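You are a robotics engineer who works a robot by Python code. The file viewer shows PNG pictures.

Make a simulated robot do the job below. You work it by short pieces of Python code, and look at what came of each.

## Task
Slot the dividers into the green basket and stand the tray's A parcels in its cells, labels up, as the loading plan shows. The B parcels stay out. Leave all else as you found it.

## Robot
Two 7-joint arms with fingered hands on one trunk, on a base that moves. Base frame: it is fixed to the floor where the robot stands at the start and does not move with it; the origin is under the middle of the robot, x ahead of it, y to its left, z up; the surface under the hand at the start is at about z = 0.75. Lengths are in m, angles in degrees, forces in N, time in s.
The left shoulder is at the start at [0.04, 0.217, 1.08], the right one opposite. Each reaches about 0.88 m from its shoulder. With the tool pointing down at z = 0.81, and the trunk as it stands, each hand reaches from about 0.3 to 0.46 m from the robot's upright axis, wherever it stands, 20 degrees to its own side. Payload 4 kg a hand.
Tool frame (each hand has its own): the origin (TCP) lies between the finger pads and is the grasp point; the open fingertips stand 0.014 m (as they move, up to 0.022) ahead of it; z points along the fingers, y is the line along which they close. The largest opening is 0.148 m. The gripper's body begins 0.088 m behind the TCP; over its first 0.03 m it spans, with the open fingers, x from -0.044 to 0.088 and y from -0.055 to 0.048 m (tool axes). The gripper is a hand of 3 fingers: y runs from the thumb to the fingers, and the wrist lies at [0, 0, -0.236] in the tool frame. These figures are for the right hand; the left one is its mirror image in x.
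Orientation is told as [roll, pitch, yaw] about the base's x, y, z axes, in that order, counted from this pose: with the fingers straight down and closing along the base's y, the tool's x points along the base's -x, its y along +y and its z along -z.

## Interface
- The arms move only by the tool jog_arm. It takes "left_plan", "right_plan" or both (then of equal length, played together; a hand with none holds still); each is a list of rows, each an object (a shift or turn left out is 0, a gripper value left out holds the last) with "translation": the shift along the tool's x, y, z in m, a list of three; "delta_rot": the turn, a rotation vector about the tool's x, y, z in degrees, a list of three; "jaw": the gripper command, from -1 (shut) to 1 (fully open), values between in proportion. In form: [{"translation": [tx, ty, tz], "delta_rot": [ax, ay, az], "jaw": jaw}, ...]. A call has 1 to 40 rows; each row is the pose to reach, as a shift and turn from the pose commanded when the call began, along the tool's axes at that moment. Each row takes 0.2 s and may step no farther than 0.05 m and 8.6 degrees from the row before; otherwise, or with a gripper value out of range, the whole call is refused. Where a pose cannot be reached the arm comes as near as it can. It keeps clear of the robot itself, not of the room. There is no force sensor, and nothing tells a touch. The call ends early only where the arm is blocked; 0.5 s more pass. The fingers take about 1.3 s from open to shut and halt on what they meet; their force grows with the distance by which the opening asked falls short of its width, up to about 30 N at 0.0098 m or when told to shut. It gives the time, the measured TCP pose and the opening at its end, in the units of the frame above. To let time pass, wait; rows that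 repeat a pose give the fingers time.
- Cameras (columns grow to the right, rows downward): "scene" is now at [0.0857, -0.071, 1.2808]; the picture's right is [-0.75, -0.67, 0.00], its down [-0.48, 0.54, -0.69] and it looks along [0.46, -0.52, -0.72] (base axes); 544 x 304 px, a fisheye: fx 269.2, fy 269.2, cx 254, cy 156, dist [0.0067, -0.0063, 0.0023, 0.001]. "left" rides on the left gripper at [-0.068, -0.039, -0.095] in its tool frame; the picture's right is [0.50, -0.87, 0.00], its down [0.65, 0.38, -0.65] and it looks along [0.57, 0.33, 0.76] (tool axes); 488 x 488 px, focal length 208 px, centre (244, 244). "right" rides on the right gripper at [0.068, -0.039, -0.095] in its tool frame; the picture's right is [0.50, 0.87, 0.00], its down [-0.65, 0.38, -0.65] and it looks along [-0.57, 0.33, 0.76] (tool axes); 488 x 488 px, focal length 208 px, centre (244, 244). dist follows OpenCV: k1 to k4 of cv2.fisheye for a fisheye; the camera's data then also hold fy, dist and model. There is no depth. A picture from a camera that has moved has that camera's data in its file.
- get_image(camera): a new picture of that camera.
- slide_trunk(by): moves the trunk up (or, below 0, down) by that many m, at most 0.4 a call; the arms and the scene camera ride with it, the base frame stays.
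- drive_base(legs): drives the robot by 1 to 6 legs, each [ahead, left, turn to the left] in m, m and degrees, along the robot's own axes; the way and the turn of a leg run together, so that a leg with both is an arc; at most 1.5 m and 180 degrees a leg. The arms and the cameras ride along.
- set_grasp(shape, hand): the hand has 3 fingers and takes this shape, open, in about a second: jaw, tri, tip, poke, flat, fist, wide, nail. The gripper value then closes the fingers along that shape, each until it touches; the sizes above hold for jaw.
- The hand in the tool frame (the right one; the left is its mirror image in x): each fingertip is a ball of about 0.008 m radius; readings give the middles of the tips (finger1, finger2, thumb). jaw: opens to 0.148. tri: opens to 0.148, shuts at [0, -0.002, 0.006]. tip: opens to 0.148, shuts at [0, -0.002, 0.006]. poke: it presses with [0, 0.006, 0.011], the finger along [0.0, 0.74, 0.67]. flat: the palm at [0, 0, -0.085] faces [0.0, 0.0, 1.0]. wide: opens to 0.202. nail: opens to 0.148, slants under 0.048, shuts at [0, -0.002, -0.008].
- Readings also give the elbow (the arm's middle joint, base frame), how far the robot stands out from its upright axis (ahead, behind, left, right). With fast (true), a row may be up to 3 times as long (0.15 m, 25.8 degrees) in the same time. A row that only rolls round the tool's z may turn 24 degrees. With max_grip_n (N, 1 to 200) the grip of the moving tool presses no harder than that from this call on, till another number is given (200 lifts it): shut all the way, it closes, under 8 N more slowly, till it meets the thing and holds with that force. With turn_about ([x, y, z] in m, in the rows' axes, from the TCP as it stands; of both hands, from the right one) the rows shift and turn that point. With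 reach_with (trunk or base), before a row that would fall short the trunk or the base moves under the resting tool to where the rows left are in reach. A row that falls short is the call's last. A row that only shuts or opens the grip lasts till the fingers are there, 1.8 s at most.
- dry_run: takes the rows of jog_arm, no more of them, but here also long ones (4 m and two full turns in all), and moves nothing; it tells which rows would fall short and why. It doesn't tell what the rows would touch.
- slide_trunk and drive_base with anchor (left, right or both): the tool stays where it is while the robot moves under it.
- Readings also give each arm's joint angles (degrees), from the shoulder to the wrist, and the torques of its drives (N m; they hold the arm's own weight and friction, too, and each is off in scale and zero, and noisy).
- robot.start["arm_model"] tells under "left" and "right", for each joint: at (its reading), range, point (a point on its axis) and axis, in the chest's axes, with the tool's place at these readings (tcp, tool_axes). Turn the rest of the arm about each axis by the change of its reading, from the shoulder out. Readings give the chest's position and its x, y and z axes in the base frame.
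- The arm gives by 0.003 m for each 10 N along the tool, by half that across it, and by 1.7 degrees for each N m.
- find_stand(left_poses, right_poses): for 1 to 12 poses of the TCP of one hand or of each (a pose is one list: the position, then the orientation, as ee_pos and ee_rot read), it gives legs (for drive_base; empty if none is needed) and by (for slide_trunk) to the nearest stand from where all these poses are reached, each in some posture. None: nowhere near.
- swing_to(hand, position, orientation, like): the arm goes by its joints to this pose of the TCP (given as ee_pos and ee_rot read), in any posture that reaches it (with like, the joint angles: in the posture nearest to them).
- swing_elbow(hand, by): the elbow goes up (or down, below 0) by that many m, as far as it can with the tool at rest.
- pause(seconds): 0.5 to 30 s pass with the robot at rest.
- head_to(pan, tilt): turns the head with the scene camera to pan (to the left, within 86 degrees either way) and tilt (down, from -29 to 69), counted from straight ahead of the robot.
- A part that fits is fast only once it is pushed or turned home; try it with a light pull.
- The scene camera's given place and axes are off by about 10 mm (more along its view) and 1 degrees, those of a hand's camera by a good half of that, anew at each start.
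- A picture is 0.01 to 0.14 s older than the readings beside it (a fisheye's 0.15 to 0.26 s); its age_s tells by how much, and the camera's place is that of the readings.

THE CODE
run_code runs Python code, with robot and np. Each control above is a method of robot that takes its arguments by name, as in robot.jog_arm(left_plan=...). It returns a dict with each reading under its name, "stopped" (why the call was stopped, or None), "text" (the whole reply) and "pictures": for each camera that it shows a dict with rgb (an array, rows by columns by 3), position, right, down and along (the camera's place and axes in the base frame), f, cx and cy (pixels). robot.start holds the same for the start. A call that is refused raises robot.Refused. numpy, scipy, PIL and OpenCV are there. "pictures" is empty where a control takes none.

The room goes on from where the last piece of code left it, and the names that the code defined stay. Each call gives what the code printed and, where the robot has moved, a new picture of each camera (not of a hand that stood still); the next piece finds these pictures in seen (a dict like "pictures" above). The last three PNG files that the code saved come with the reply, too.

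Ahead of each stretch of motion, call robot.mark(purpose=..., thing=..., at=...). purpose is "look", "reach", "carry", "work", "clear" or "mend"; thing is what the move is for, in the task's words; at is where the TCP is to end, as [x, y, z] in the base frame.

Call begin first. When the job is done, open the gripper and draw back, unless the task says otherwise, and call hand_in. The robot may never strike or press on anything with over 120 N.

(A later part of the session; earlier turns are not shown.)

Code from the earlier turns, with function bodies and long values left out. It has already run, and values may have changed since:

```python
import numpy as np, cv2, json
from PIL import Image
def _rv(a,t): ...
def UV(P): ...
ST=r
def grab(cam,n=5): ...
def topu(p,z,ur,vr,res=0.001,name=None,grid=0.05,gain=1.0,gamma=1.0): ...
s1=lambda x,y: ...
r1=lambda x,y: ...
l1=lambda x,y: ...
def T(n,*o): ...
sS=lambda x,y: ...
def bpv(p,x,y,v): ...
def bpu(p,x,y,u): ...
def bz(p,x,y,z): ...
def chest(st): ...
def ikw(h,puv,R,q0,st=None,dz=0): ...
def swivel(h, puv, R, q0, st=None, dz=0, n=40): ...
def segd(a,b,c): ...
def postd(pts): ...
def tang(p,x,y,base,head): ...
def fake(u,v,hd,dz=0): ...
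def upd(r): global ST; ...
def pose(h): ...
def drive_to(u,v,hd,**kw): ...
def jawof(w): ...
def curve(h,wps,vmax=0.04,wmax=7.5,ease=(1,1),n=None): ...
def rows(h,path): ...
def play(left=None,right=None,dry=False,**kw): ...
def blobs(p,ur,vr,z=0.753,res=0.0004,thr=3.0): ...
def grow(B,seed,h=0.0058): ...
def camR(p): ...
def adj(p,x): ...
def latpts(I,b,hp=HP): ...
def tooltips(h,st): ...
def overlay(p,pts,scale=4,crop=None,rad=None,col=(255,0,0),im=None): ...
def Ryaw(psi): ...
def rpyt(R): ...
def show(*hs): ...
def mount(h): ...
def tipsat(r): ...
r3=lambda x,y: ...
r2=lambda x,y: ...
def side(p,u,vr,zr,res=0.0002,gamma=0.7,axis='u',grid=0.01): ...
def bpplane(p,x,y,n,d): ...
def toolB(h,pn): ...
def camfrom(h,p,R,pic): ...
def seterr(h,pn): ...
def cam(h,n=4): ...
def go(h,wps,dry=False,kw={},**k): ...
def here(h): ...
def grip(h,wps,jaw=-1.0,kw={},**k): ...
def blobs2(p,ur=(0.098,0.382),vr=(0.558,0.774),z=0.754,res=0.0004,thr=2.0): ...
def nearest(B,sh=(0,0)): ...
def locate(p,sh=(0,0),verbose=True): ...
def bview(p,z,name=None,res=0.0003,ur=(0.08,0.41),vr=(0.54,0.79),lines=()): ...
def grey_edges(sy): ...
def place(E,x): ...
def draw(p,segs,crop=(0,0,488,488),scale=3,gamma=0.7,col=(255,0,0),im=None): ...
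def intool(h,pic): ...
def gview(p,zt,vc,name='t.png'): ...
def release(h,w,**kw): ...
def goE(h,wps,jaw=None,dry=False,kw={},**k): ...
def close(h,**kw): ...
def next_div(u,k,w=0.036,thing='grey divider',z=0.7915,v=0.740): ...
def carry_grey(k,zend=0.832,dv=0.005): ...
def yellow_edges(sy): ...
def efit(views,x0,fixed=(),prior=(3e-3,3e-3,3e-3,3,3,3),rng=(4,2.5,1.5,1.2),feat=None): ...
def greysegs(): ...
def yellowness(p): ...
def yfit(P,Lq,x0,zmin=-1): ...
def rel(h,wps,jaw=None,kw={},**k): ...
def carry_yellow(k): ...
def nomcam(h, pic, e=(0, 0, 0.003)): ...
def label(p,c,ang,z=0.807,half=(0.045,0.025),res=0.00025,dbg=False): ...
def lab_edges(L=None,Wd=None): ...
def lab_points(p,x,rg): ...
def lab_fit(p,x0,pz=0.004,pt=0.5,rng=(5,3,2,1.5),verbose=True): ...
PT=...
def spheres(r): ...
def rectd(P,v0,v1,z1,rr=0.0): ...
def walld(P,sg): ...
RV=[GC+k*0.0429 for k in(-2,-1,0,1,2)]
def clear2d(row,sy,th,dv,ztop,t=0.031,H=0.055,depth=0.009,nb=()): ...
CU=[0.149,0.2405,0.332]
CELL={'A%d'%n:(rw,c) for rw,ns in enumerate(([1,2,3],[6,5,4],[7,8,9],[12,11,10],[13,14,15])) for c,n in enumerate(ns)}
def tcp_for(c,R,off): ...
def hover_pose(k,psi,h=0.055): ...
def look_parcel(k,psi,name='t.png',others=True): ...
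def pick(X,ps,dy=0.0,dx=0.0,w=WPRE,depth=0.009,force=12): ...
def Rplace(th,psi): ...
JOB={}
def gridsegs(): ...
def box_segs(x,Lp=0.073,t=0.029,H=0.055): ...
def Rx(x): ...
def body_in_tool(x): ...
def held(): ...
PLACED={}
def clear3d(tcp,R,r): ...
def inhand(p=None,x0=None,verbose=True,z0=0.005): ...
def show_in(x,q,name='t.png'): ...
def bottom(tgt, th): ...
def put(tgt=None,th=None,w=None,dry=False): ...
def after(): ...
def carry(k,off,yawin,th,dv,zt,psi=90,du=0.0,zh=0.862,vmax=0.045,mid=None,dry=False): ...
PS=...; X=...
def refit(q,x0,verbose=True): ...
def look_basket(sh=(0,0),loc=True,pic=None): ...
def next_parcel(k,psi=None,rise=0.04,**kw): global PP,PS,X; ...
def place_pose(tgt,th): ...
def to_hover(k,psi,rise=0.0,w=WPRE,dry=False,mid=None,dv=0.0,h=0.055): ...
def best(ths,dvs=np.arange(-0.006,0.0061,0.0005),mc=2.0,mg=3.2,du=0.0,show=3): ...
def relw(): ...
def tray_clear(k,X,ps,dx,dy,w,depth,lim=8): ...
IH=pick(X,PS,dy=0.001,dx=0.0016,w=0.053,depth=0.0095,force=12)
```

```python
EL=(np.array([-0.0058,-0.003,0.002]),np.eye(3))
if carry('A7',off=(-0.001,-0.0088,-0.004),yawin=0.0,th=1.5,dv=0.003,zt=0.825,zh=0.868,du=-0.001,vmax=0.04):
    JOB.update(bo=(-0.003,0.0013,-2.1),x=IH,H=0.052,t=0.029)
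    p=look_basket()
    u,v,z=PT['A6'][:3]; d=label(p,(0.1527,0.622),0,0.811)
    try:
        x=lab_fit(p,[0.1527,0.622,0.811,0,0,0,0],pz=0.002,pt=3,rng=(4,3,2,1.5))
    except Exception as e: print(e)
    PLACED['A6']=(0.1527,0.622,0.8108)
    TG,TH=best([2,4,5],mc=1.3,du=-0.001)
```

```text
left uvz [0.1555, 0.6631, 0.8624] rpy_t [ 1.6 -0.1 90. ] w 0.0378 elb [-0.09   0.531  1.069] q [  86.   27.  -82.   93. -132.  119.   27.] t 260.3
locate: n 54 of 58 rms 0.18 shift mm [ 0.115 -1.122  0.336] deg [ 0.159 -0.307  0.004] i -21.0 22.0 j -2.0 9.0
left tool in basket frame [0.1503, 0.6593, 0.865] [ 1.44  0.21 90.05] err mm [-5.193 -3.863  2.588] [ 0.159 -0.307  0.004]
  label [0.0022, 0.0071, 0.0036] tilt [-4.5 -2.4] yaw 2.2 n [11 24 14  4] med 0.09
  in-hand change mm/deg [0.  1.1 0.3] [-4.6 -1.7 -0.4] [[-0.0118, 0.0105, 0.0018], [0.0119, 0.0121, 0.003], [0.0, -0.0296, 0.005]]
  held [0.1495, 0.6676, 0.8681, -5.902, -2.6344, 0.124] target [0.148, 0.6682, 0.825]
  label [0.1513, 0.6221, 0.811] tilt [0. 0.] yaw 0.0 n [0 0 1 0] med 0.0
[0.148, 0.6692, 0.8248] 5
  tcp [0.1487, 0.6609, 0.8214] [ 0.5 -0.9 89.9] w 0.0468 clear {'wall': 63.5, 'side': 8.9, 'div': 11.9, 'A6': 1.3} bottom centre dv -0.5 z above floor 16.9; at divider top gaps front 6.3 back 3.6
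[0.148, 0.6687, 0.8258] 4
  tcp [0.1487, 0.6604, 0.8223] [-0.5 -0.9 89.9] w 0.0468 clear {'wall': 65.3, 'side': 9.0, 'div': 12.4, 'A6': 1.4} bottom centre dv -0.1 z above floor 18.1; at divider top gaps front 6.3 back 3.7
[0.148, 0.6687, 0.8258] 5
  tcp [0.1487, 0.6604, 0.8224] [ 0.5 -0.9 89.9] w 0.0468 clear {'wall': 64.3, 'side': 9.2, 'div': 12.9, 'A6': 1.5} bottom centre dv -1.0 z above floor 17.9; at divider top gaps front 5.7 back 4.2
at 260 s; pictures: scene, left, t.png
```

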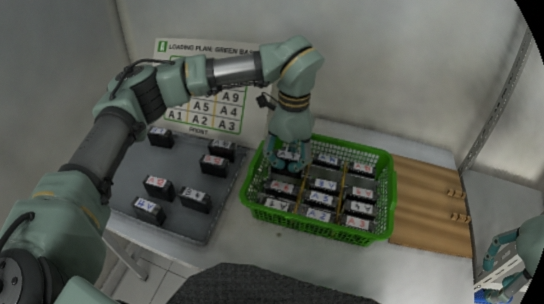

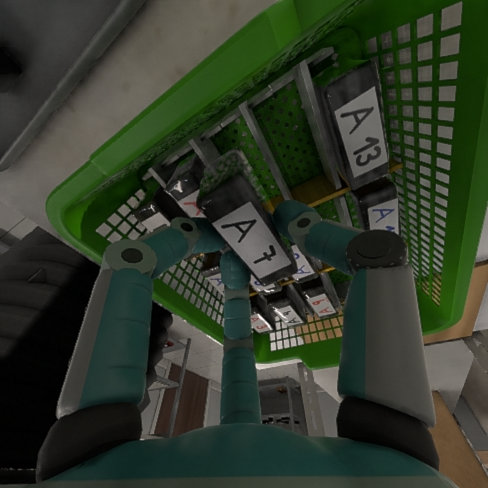

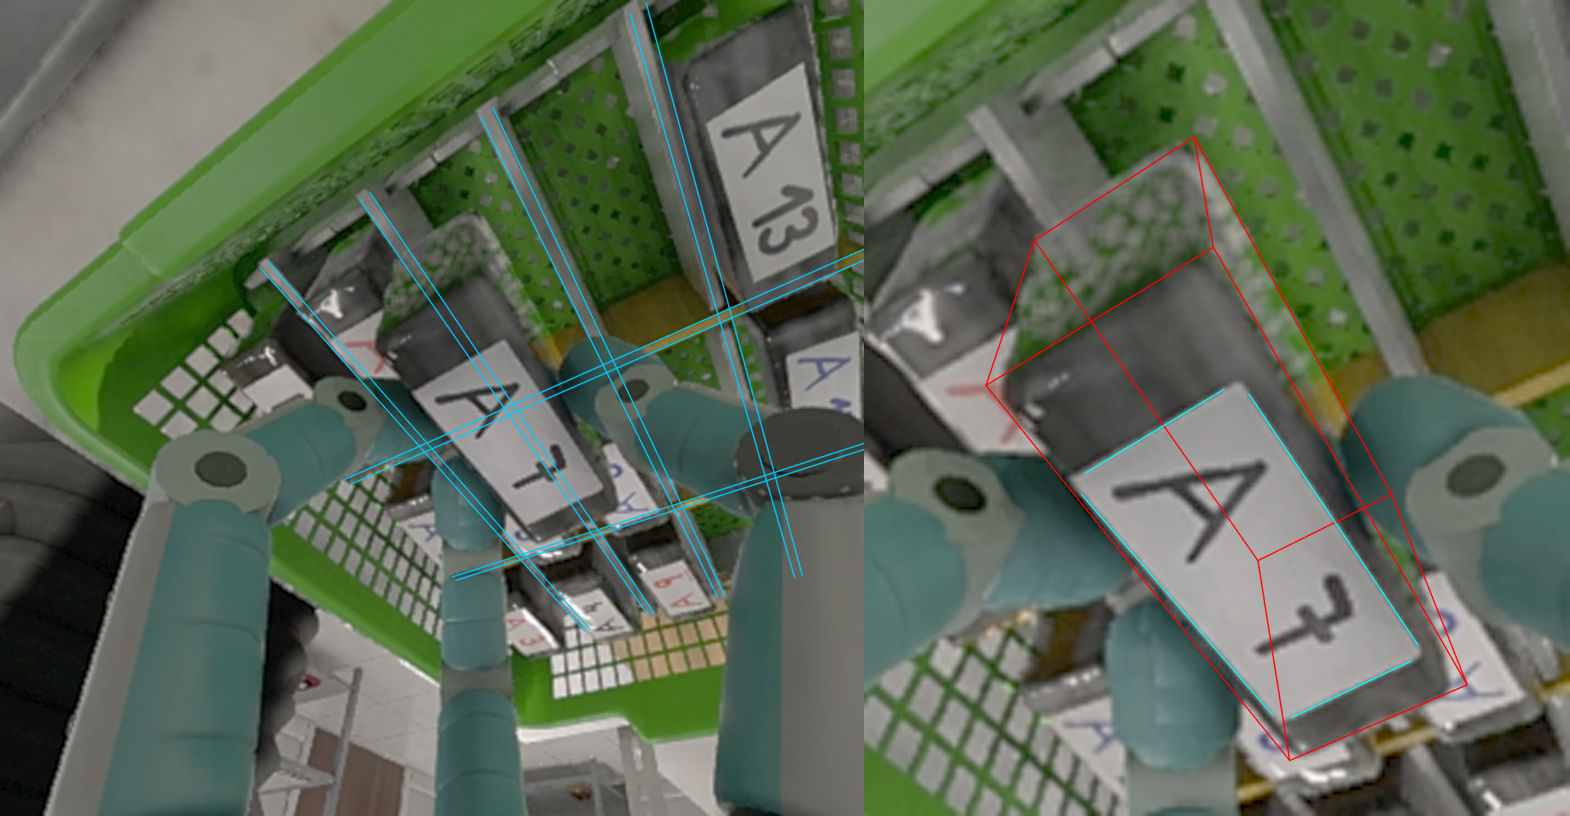

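```python
p=put((0.148,0.6688,0.8253),5)
```

```text
tcp [0.1487, 0.6605, 0.8219] [ 0.5 -0.9 89.9] w 0.0468 clear {'wall': 64.0, 'side': 9.0, 'div': 12.4, 'A6': 1.3} bottom centre dv -0.9 z above floor 17.4; at divider top gaps front 5.8 back 4.1
left uvz [0.1539, 0.6635, 0.8184] rpy_t [ 0.6 -1.2 89.5] w 0.0381 elb [-0.087  0.528  1.042] q [  82.   26.  -83.   93. -136.  117.   28.] t 261.7
left uvz [0.154, 0.6635, 0.8187] rpy_t [ 0.6 -1.2 89.5] w 0.0432 elb [-0.085  0.527  1.046] q [  82.   26.  -83.   93. -136.  117.   28.] t 262.9
locate: n 34 of 37 rms 0.17 shift mm [-0.577  0.273  1.29 ] deg [0.048 0.136 0.042] i -21.0 -10.0 j 4.0 9.0
  label [0.1543, 0.6668, 0.8072] tilt [-0.1 -1.7] yaw 2.0 n [23 13 14  8] med 0.06
  cell 0.149 0.6652
at 263 s; pictures: scene, left, t0.png
```

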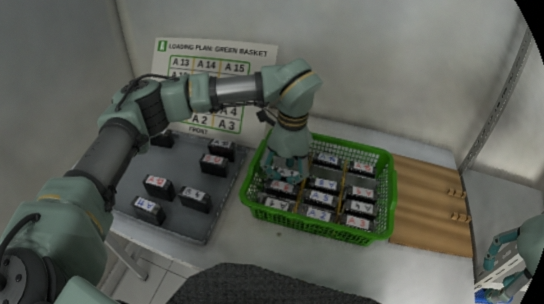

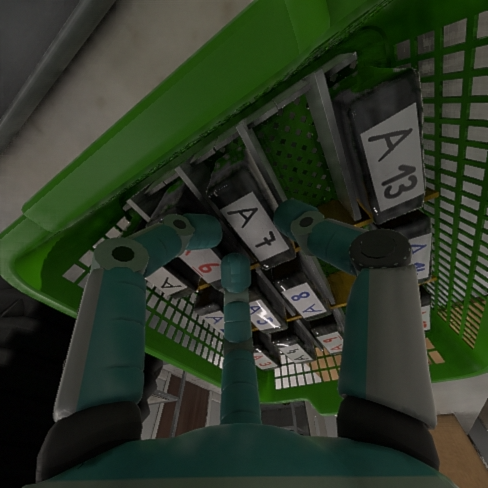

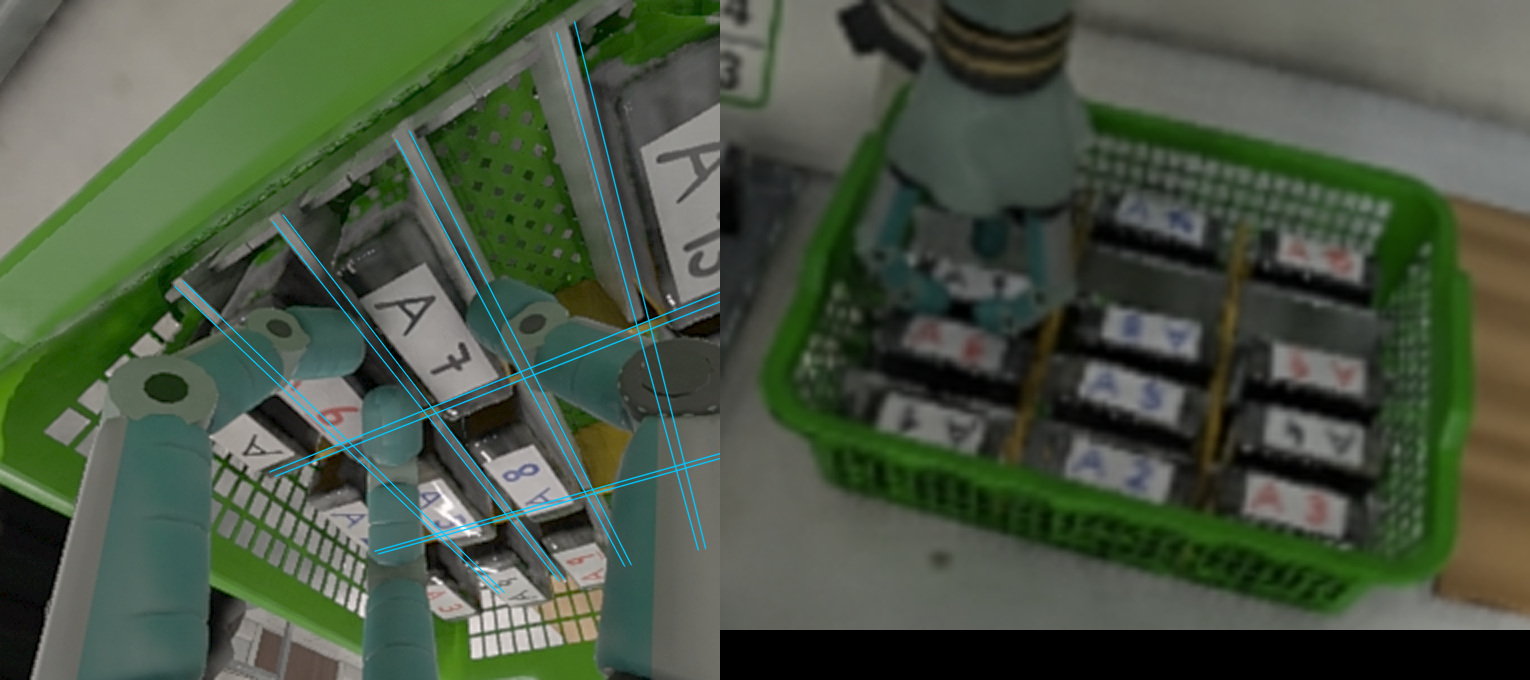

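```python
print(ST['left_fingertips'])
next_parcel('A12',w=0.055)
s=grab('scene',4)['rgb'][110:250,230:410]; Image.fromarray(cv2.resize(s,None,fx=6,fy=6,interpolation=cv2.INTER_CUBIC)).save('t0.png')
```

```text
[[-0.0161, 0.0128, 0.0026], [0.0157, 0.013, 0.0031], [-0.0007, -0.0308, 0.0048]]
left uvz [-0.1324, 0.5304, 0.8655] rpy_t [ 0.1  0.  94.9] w 0.0541 elb [-0.309  0.311  1.083] q [  86.   77.  -82.  120. -127.  115.   12.] t 266.1
  label [-0.1375, 0.5386, 0.8129] tilt [ 0.3 -0.2] yaw 4.9 n [24 24 14 14] med 0.07
  was (-0.1375, 0.5378, 0.8125, 5) tcp [-0.1364, 0.5294, 0.869]
at 266 s; pictures: scene, left, t.png, t0.png
```

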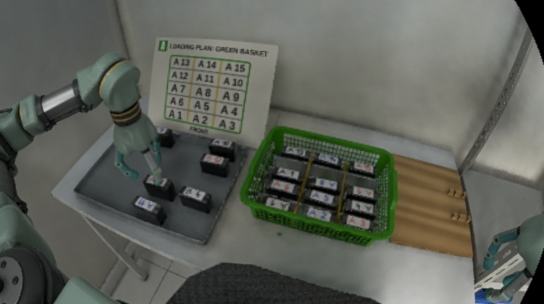

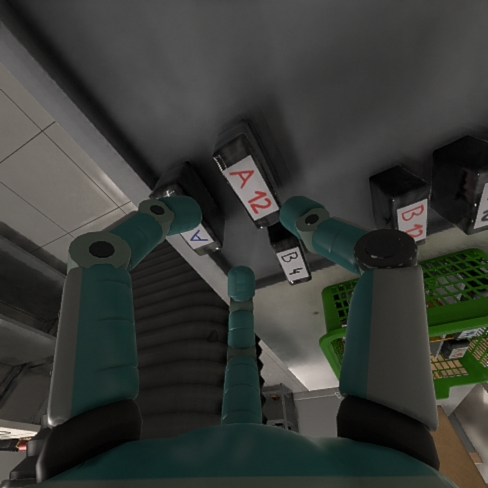

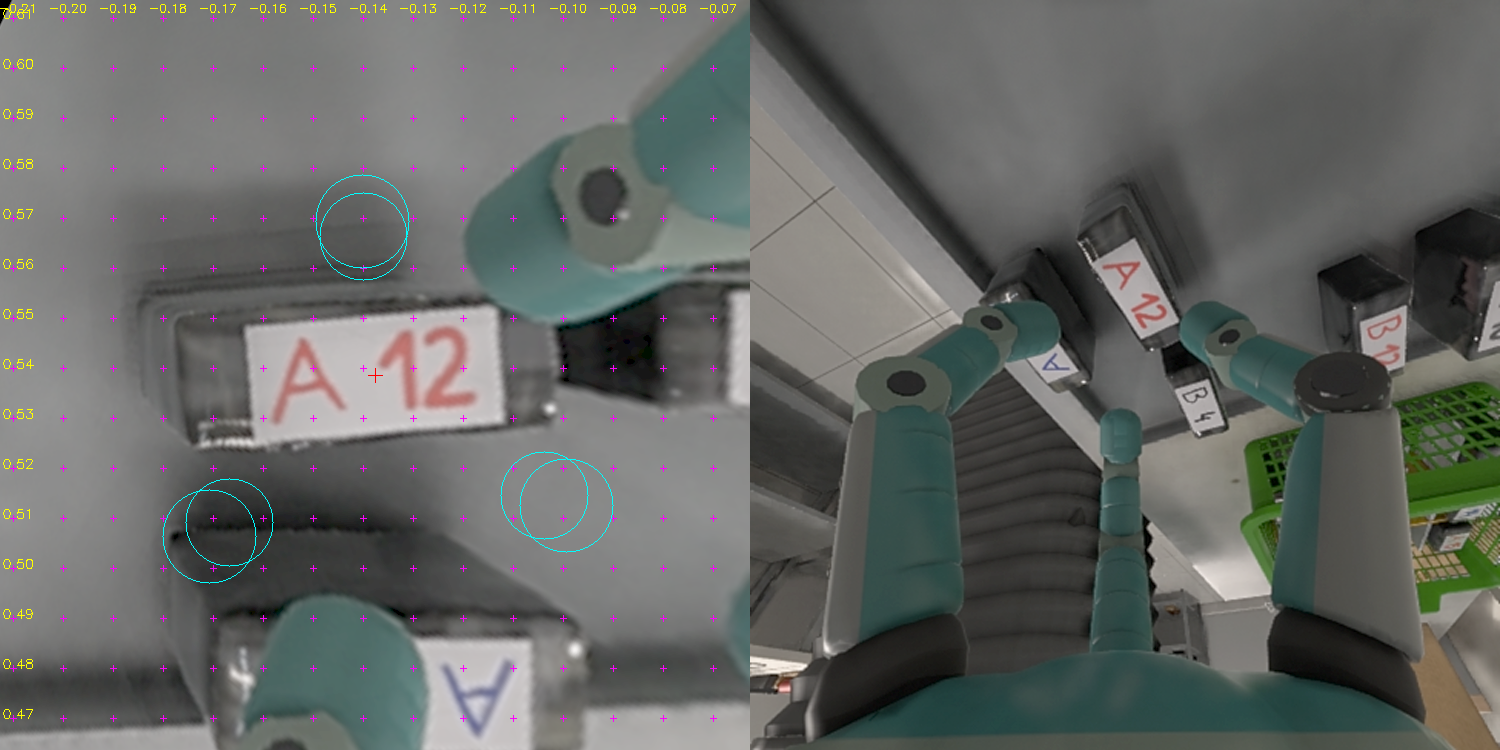

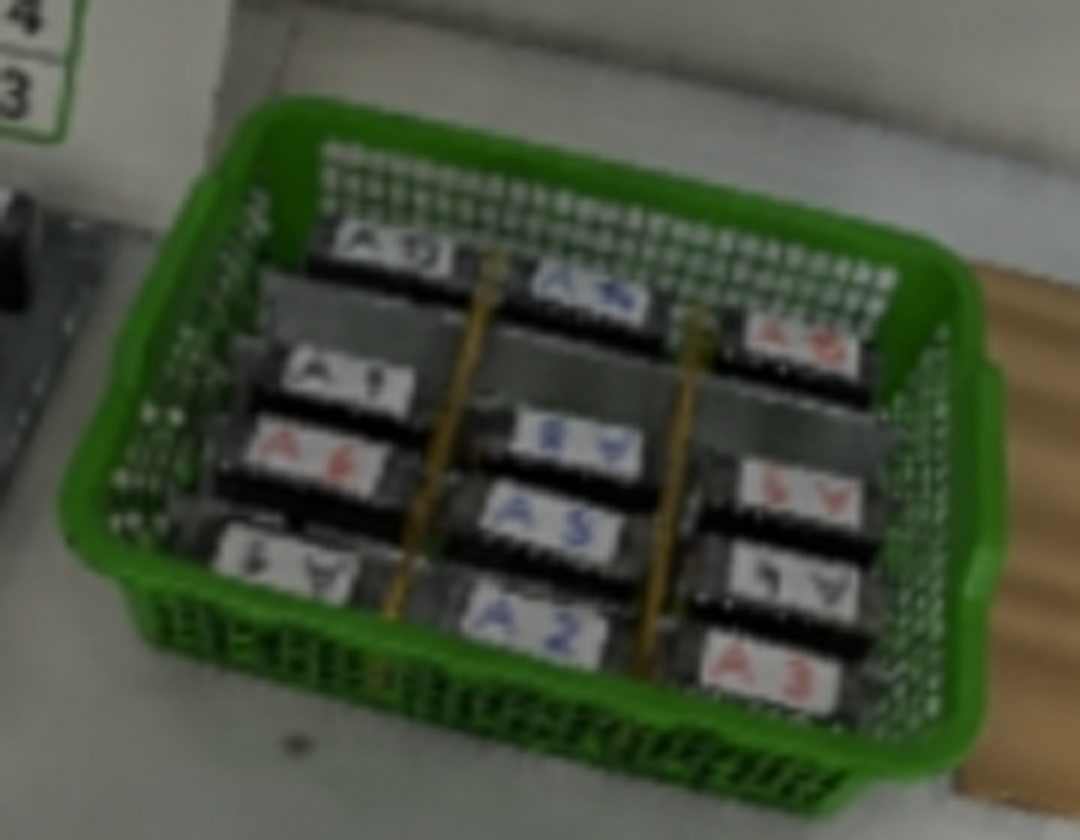

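```python
IH=pick(X,PS-0.5,dy=0.001,dx=0.0015,w=0.054,depth=0.0095,force=12)
```

```text
left uvz [-0.1339, 0.5317, 0.8052] rpy_t [ 0.1  0.  94.9] w 0.0416 elb [-0.309  0.31   1.063] q [  77.   76.  -83.  119. -128.  104.   17.] t 268.7
[[-0.0236, 0.0143, 0.0061], [0.0205, 0.0138, 0.0057], [-0.0004, -0.0314, 0.0057]]
  label [0.0016, 0.0066, 0.0049] tilt [1.7 0.3] yaw 2.5 n [20 24 14 11] med 0.06
at 269 s; pictures: scene, left, t.png
```

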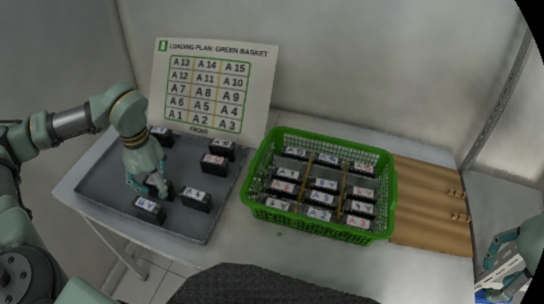

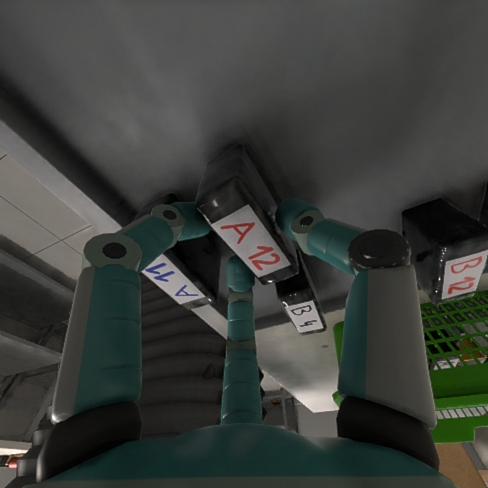

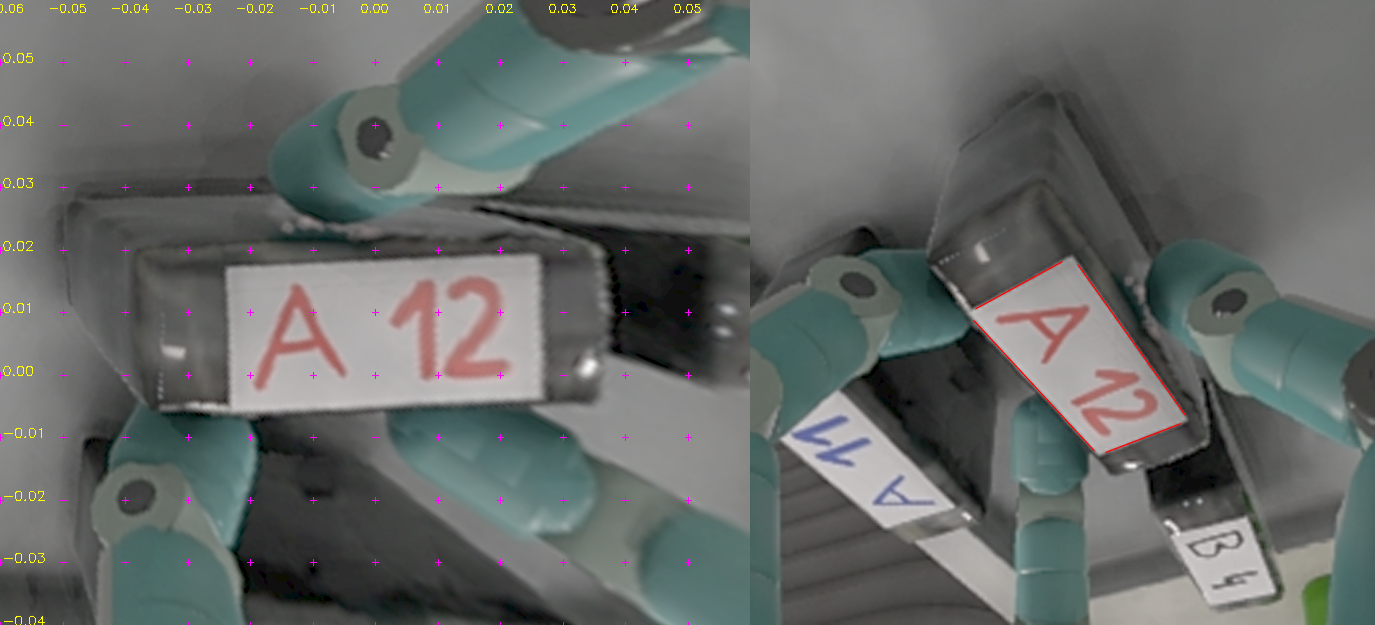

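```python
EL=(np.array([-0.0055,-0.0035,0.0028]),np.eye(3))
if carry('A12',off=(-0.0005,-0.009,-0.005),yawin=0.5,th=-0.5,dv=0.0015,zt=0.826,zh=0.868,du=-0.001):
    JOB.update(bo=(-0.002,0.0013,-1.3),x=IH,H=0.0555,t=0.029)
    p=look_basket()
    TG,TH=best([0,2,4],mc=1.5,du=-0.001)
```

```text
left uvz [0.1507, 0.7029, 0.8605] rpy_t [-0.6  0.1 89.2] w 0.0388 elb [-0.075  0.534  1.072] q [  87.   24.  -82.   84. -134.  117.   20.] t 272.4
locate: n 8 of 17 rms 0.13 shift mm [ 1.602  0.27  -0.672] deg [ 0.032 -0.064 -0.198] i -22.0 22.0 j 5.0 15.0
left tool in basket frame [0.1467, 0.6995, 0.8627] [-0.63  0.16 88.95] err mm [-3.934 -3.415  2.182] [ 0.032 -0.064 -0.198]
  label [0.0004, 0.0088, 0.0053] tilt [-1.3 -1.9] yaw 0.4 n [15 21 14 14] med 0.09
  in-hand change mm/deg [-1.2  2.2  0.4] [-3.  -2.1 -2.1] [[-0.0158, 0.0105, 0.0035], [0.0139, 0.0101, 0.0042], [-0.0004, -0.0314, 0.0057]]
  held [0.1453, 0.7096, 0.868, -0.7127, -2.0015, -1.9517] target [0.148, 0.7096, 0.826]
[0.148, 0.7096, 0.8278] 2
  tcp [0.1498, 0.6994, 0.8227] [ 0.7 -0.4 90.9] w 0.0469 clear {'wall': 30.1, 'side': 10.2, 'div': 13.0, 'A13': 2.5, 'A7': 1.5} bottom centre dv -0.4 z above floor 17.0; at divider top gaps front 5.3 back 4.7
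[0.148, 0.7101, 0.8278] 2
  tcp [0.1498, 0.6999, 0.8227] [ 0.7 -0.4 90.9] w 0.0469 clear {'wall': 29.7, 'side': 10.2, 'div': 13.0, 'A13': 2.3, 'A7': 1.7} bottom centre dv 0.1 z above floor 17.0; at divider top gaps front 5.8 back 4.2
[0.148, 0.7106, 0.8278] 4
  tcp [0.1498, 0.7003, 0.823] [ 2.7 -0.4 90.9] w 0.0469 clear {'wall': 27.5, 'side': 10.5, 'div': 12.3, 'A13': 1.6, 'A7': 2.5} bottom centre dv -1.4 z above floor 16.6; at divider top gaps front 5.1 back 4.8
at 272 s; pictures: scene, left, t.png
```

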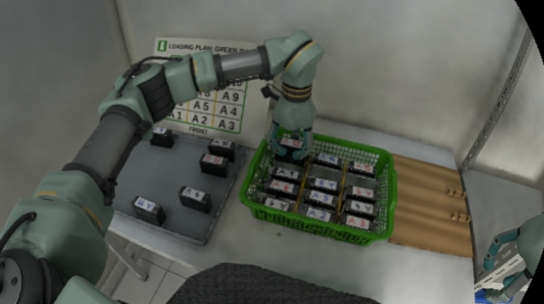

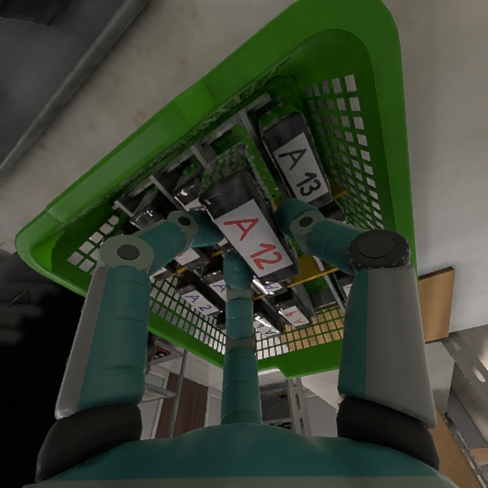

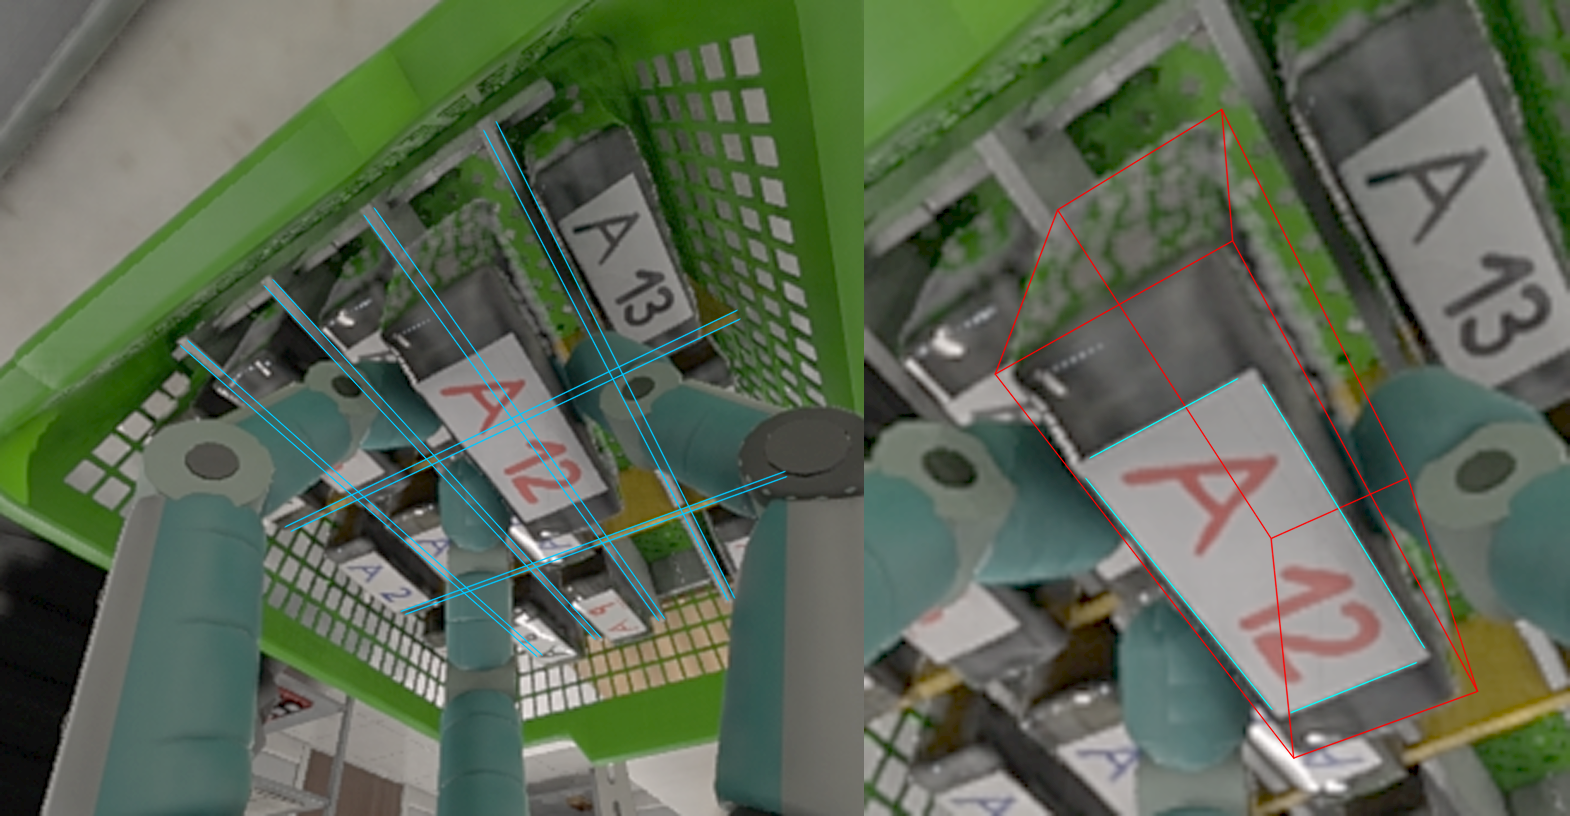

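```python
p=put((0.148,0.7098,0.8275),2)
```

```text
tcp [0.1498, 0.6996, 0.8224] [ 0.7 -0.4 90.9] w 0.0469 clear {'wall': 29.8, 'side': 10.1, 'div': 12.7, 'A13': 2.1, 'A7': 1.3} bottom centre dv -0.2 z above floor 16.7; at divider top gaps front 5.5 back 4.5
left uvz [0.1562, 0.7028, 0.8195] rpy_t [ 0.4 -0.8 91.2] w 0.0388 elb [-0.067  0.535  1.043] q [  81.   23.  -81.   82. -138.  116.   22.] t 273.8
left uvz [0.1562, 0.7026, 0.8206] rpy_t [ 0.3 -0.8 91.2] w 0.0452 elb [-0.067  0.535  1.044] q [  81.   23.  -81.   82. -138.  116.   22.] t 274.7
locate: n 0 of 18 rms 0.0 shift mm [-5.5  0.   0. ] deg [0. 0. 0.] i -22.0 -22.0 j 5.0 15.0
  label [0.1497, 0.7067, 0.811] tilt [ 1.2 -0.1] yaw 2.7 n [24 19 14  8] med 0.06
  cell 0.149 0.7081
at 275 s; pictures: scene, left, t0.png
```

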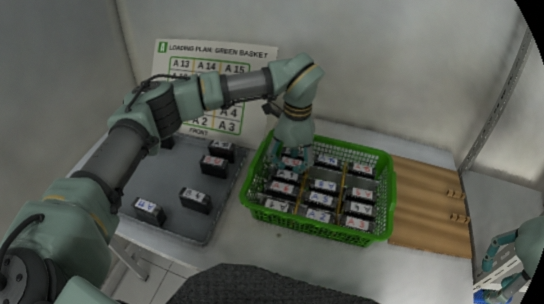

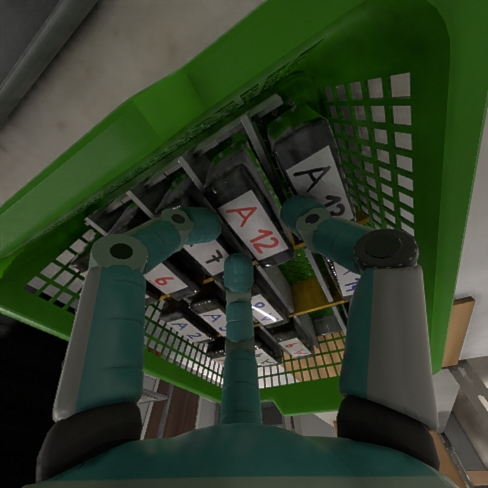

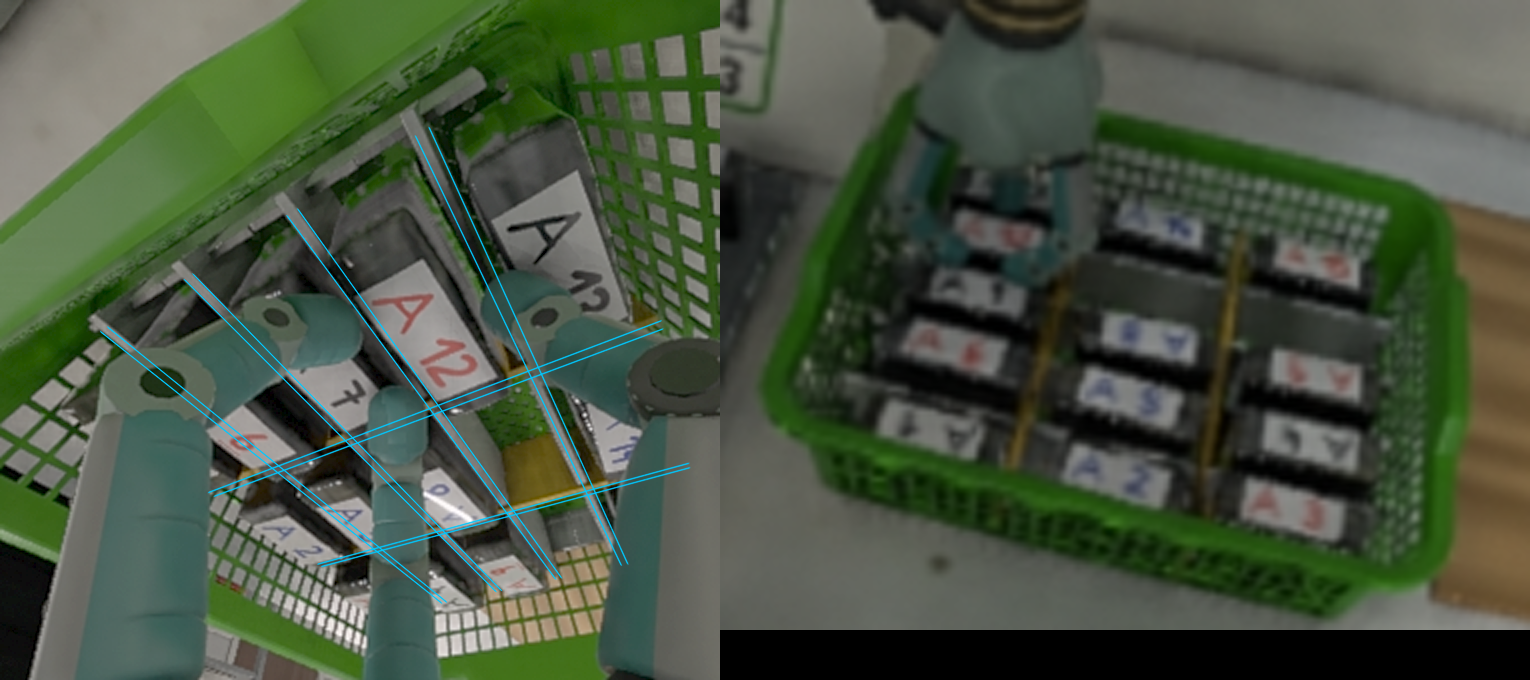

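```python
PLACED['A12']=(0.154,0.707,0.811)
next_parcel('A11',w=0.055)
```

```text
left uvz [-0.1222, 0.4618, 0.8577] rpy_t [ 0.4  0.1 90.6] w 0.0558 elb [-0.323  0.261  1.085] q [  78.   84.  -76.  134. -126.  113.   15.] t 278.3
  label [-0.1281, 0.47, 0.8074] tilt [ 0. -1.] yaw 0.0 n [24 21 14 13] med 0.07
  was (-0.128, 0.4705, 0.808, 0.6) tcp [-0.1262, 0.4608, 0.8612]
at 278 s; pictures: scene, left, t.png
```

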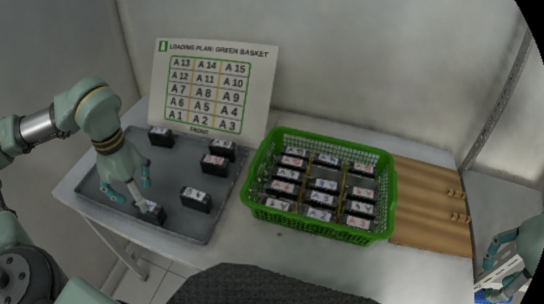

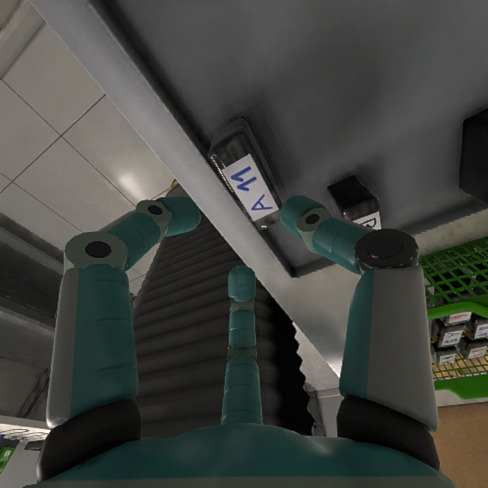

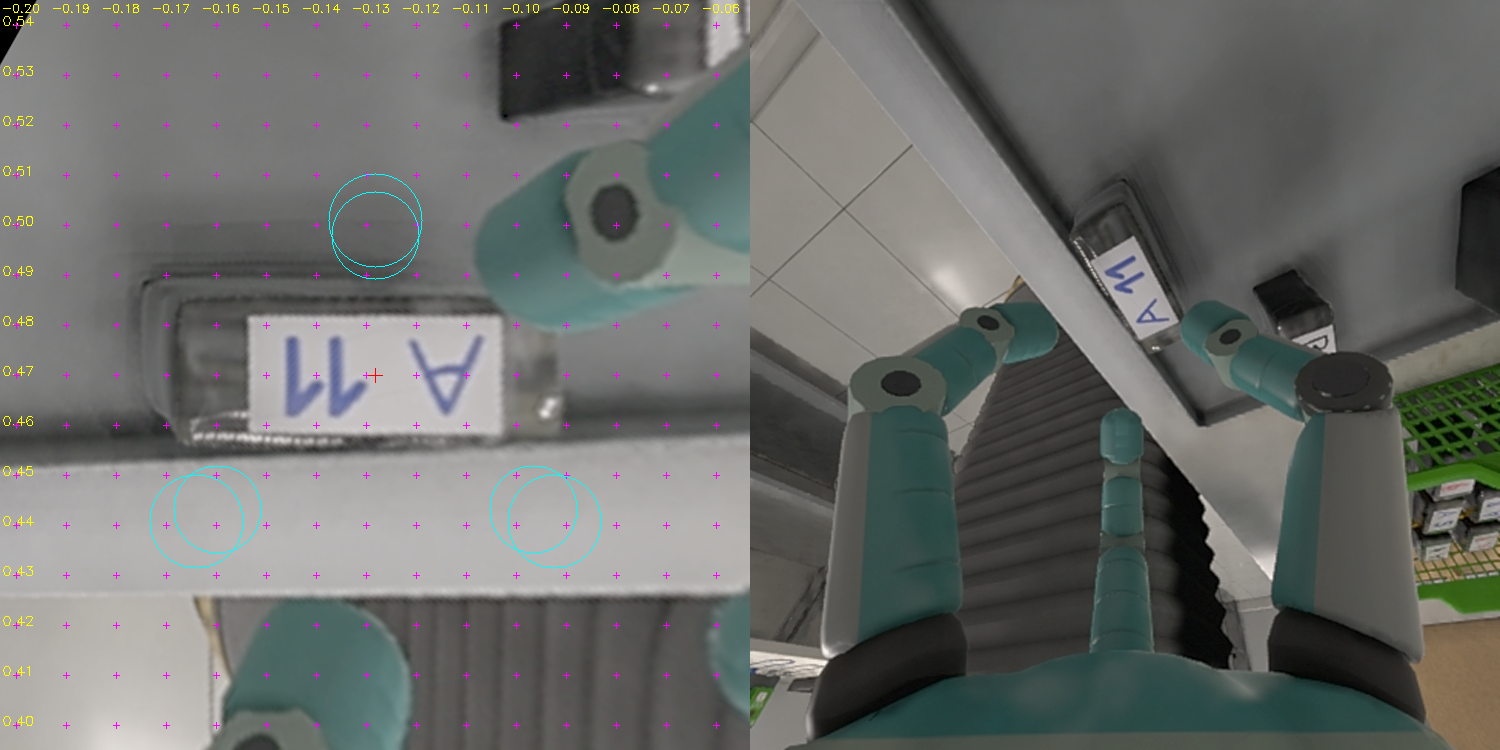

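```python
IH=pick(X,PS,dy=0.0012,dx=0.002,w=0.055,depth=0.009,force=12)
```

```text
left uvz [-0.1244, 0.4633, 0.8012] rpy_t [ 0.   0.1 90.2] w 0.0443 elb [-0.322  0.262  1.07 ] q [  70.   84.  -80.  133. -130.  101.   20.] t 280.6
[[-0.0249, 0.0151, 0.0063], [0.0268, 0.0167, 0.0059], [-0.0001, -0.0316, 0.0058]]
  label [0.0015, 0.0057, 0.0035] tilt [ 0.3 -0.7] yaw 0.2 n [24 24 13 14] med 0.08
at 281 s; pictures: scene, left, t.png
```

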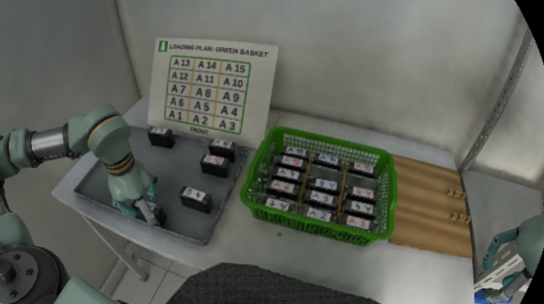

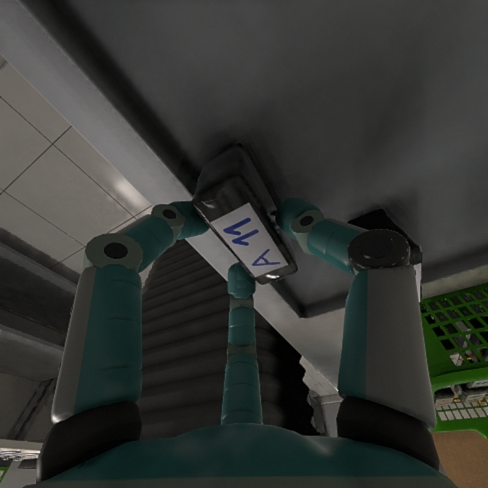

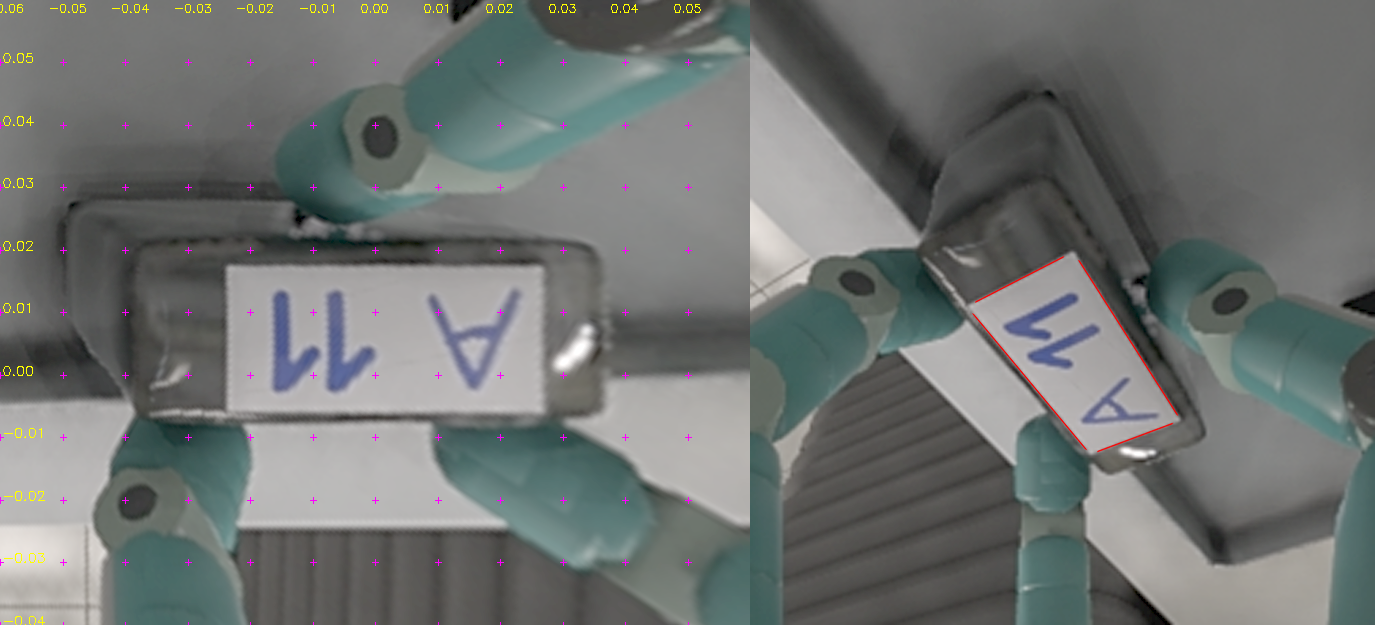

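```python
EL=(np.array([-0.0068,-0.0035,0.0025]),np.eye(3))
if carry('A11',off=(-0.001,-0.0085,-0.004),yawin=0.0,th=-1,dv=0.0012,zt=0.824,zh=0.864,du=-0.0015):
    JOB.update(bo=(-0.0025,0.0013,-0.2),x=IH,H=0.0505,t=0.031)
    p=look_basket()
    TG,TH=best([0,2,4],mc=1.5,mg=2.8,du=-0.0015)
```

```text
left uvz [0.2476, 0.7034, 0.8579] rpy_t [-1.3  0.  90.3] w 0.0405 elb [0.008 0.553 1.066] q [  84.   11.  -80.   76. -139.  119.   25.] t 284.3
locate: n 8 of 8 rms 0.11 shift mm [-0.662 -0.802 -0.346] deg [ 0.014 -0.033 -0.108] i -5.0 7.0 j 6.0 8.0
left tool in basket frame [0.2401, 0.699, 0.8601] [-1.31  0.03 90.14] err mm [-7.48  -4.41   2.185] [ 0.014 -0.033 -0.108]
  label [0.002, 0.0072, 0.0047] tilt [-4.3 -0.8] yaw 0.8 n [20 24 13 13] med 0.04
  in-hand change mm/deg [0.4 1.5 1.2] [-4.6 -0.1  0.6] [[-0.0139, 0.0135, 0.0023], [0.0138, 0.0132, 0.0021], [0.0002, -0.031, 0.006]]
  held [0.2396, 0.7073, 0.8648, -3.0065, -0.8094, 0.7182] target [0.239, 0.7093, 0.824]
[0.239, 0.7111, 0.8238] 4
  tcp [0.2395, 0.7027, 0.8192] [-0.3  0.  89.4] w 0.0505 clear {'wall': 25.7, 'side': 95.6, 'div': 9.8, 'A14': 3.3, 'A8': 1.7} bottom centre dv -0.5 z above floor 17.5; at divider top gaps front 4.9 back 3.0
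[0.239, 0.7106, 0.8243] 4
  tcp [0.2395, 0.7022, 0.8197] [-0.3  0.  89.4] w 0.0505 clear {'wall': 26.3, 'side': 95.6, 'div': 10.3, 'A14': 4.0, 'A8': 1.8} bottom centre dv -1.0 z above floor 18.0; at divider top gaps front 4.4 back 3.6
[0.239, 0.7101, 0.8248] 2
  tcp [0.2395, 0.7018, 0.8199] [-2.3 -0.  89.4] w 0.0505 clear {'wall': 28.8, 'side': 95.6, 'div': 9.9, 'A14': 5.3, 'A8': 1.5} bottom centre dv 0.2 z above floor 19.0; at divider top gaps front 4.9 back 3.1
at 284 s; pictures: scene, left, t.png
```

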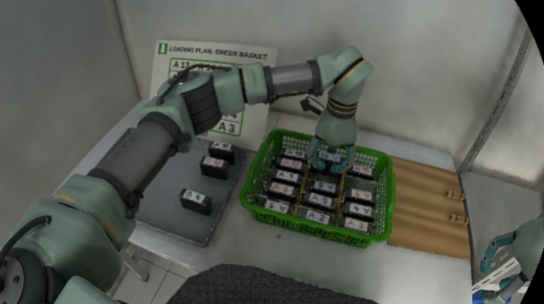

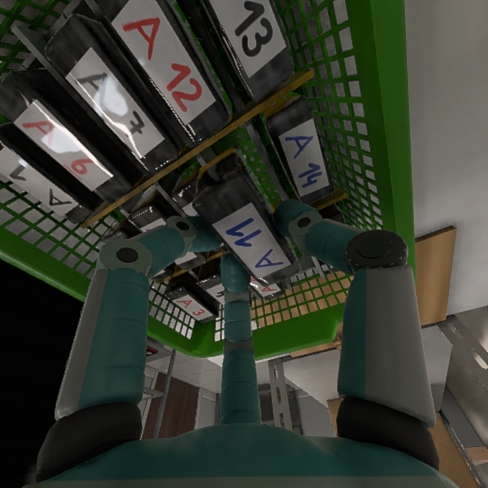

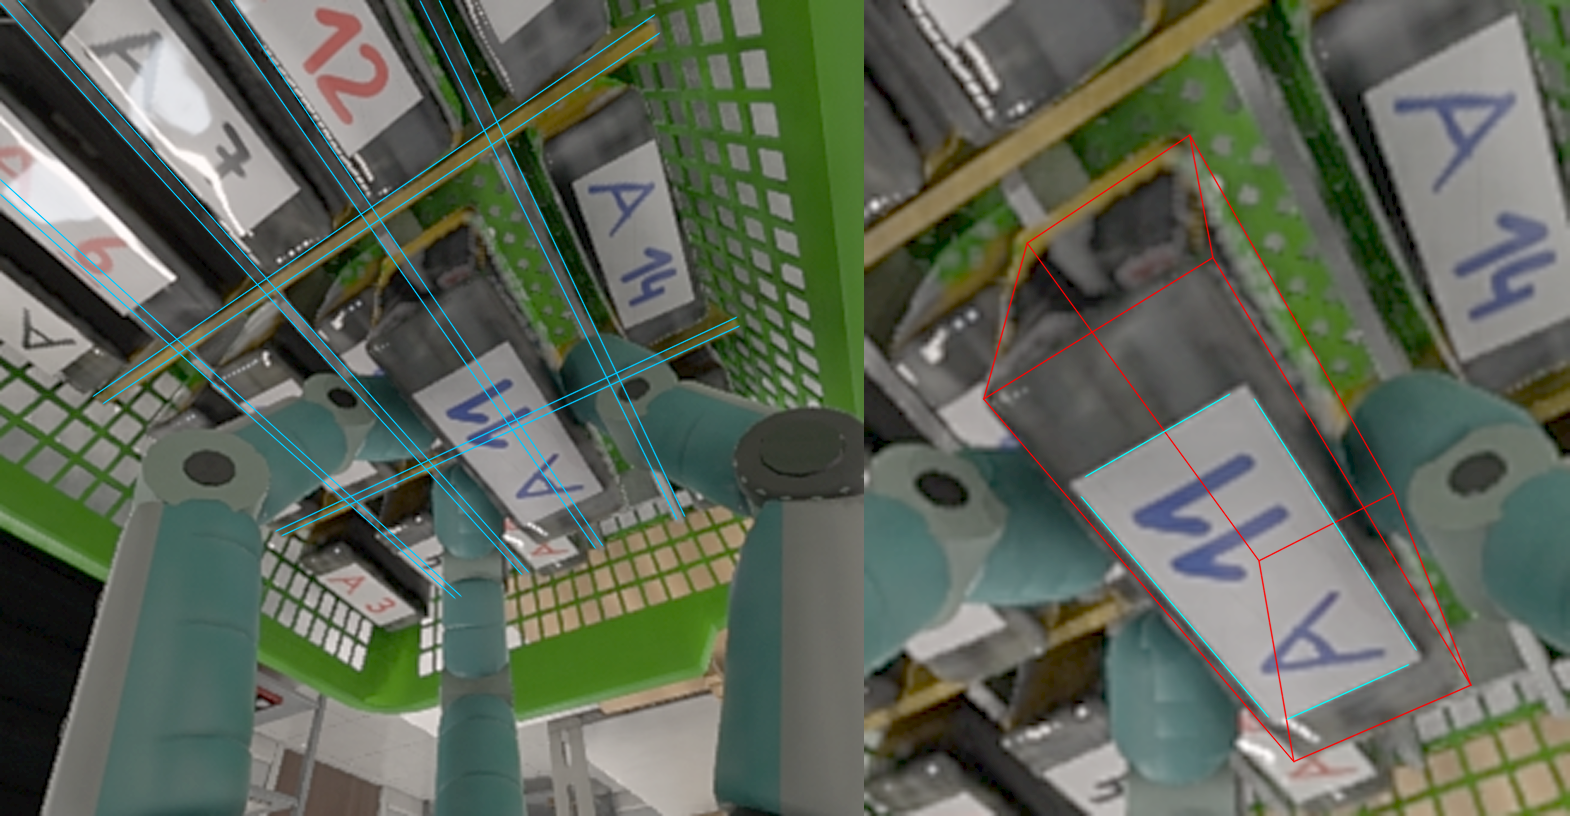

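```python
def after():
    p=cam('left'); k=JOB['k']; rw,c=CELL[k]; z=0.7548+JOB['H']
    d=label(p,(CU[c],RV[rw]),0,z)
    try:
        x=lab_fit(p,[d['c'][0],d['c'][1],z,0,0,0,d['ang']],pz=0.003,pt=3,rng=(3,2,1.5)); PLACED[k]=tuple(float(a) for a in x[:3])
    except Exception as e: print('no fit',e); PLACED[k]=(CU[c],RV[rw],z)
    print('  cell',CU[c],round(RV[rw],4))
    a=draw(p,gridsegs(),(40,60,400,400),2.0,gamma=0.6,col=(0,200,255)); s=grab('scene',3)['rgb'][110:250,230:410]; s=cv2.resize(s,None,fx=4.5,fy=4.5,interpolation=cv2.INTER_CUBIC)
    Image.fromarray(np.hstack([a,np.pad(s,((0,a.shape[0]-s.shape[0]),(0,0),(0,0)))])).save('t0.png'); return p
p=put((0.2392,0.7105,0.8242),3.5)
```

```text
tcp [0.2397, 0.7021, 0.8195] [-0.8  0.  89.4] w 0.0505 clear {'wall': 26.8, 'side': 95.8, 'div': 10.0, 'A14': 4.1, 'A8': 1.6} bottom centre dv -0.7 z above floor 18.0; at divider top gaps front 4.5 back 3.4
left uvz [0.2445, 0.7088, 0.8177] rpy_t [-0.5  0.2 89.2] w 0.0397 elb [0.01  0.551 1.04 ] q [  81.   11.  -81.   73. -139.  114.   24.] t 286.5
left uvz [0.245, 0.7086, 0.8174] rpy_t [-0.5  0.2 89.2] w 0.0487 elb [0.012 0.549 1.042] q [  81.   11.  -81.   73. -139.  114.   24.] t 287.5
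  label [0.2426, 0.708, 0.8057] tilt [ 0.1 -0.8] yaw 0.7 n [24 11 12 10] med 0.06
  cell 0.2405 0.7081
at 288 s; pictures: scene, left, t0.png
```

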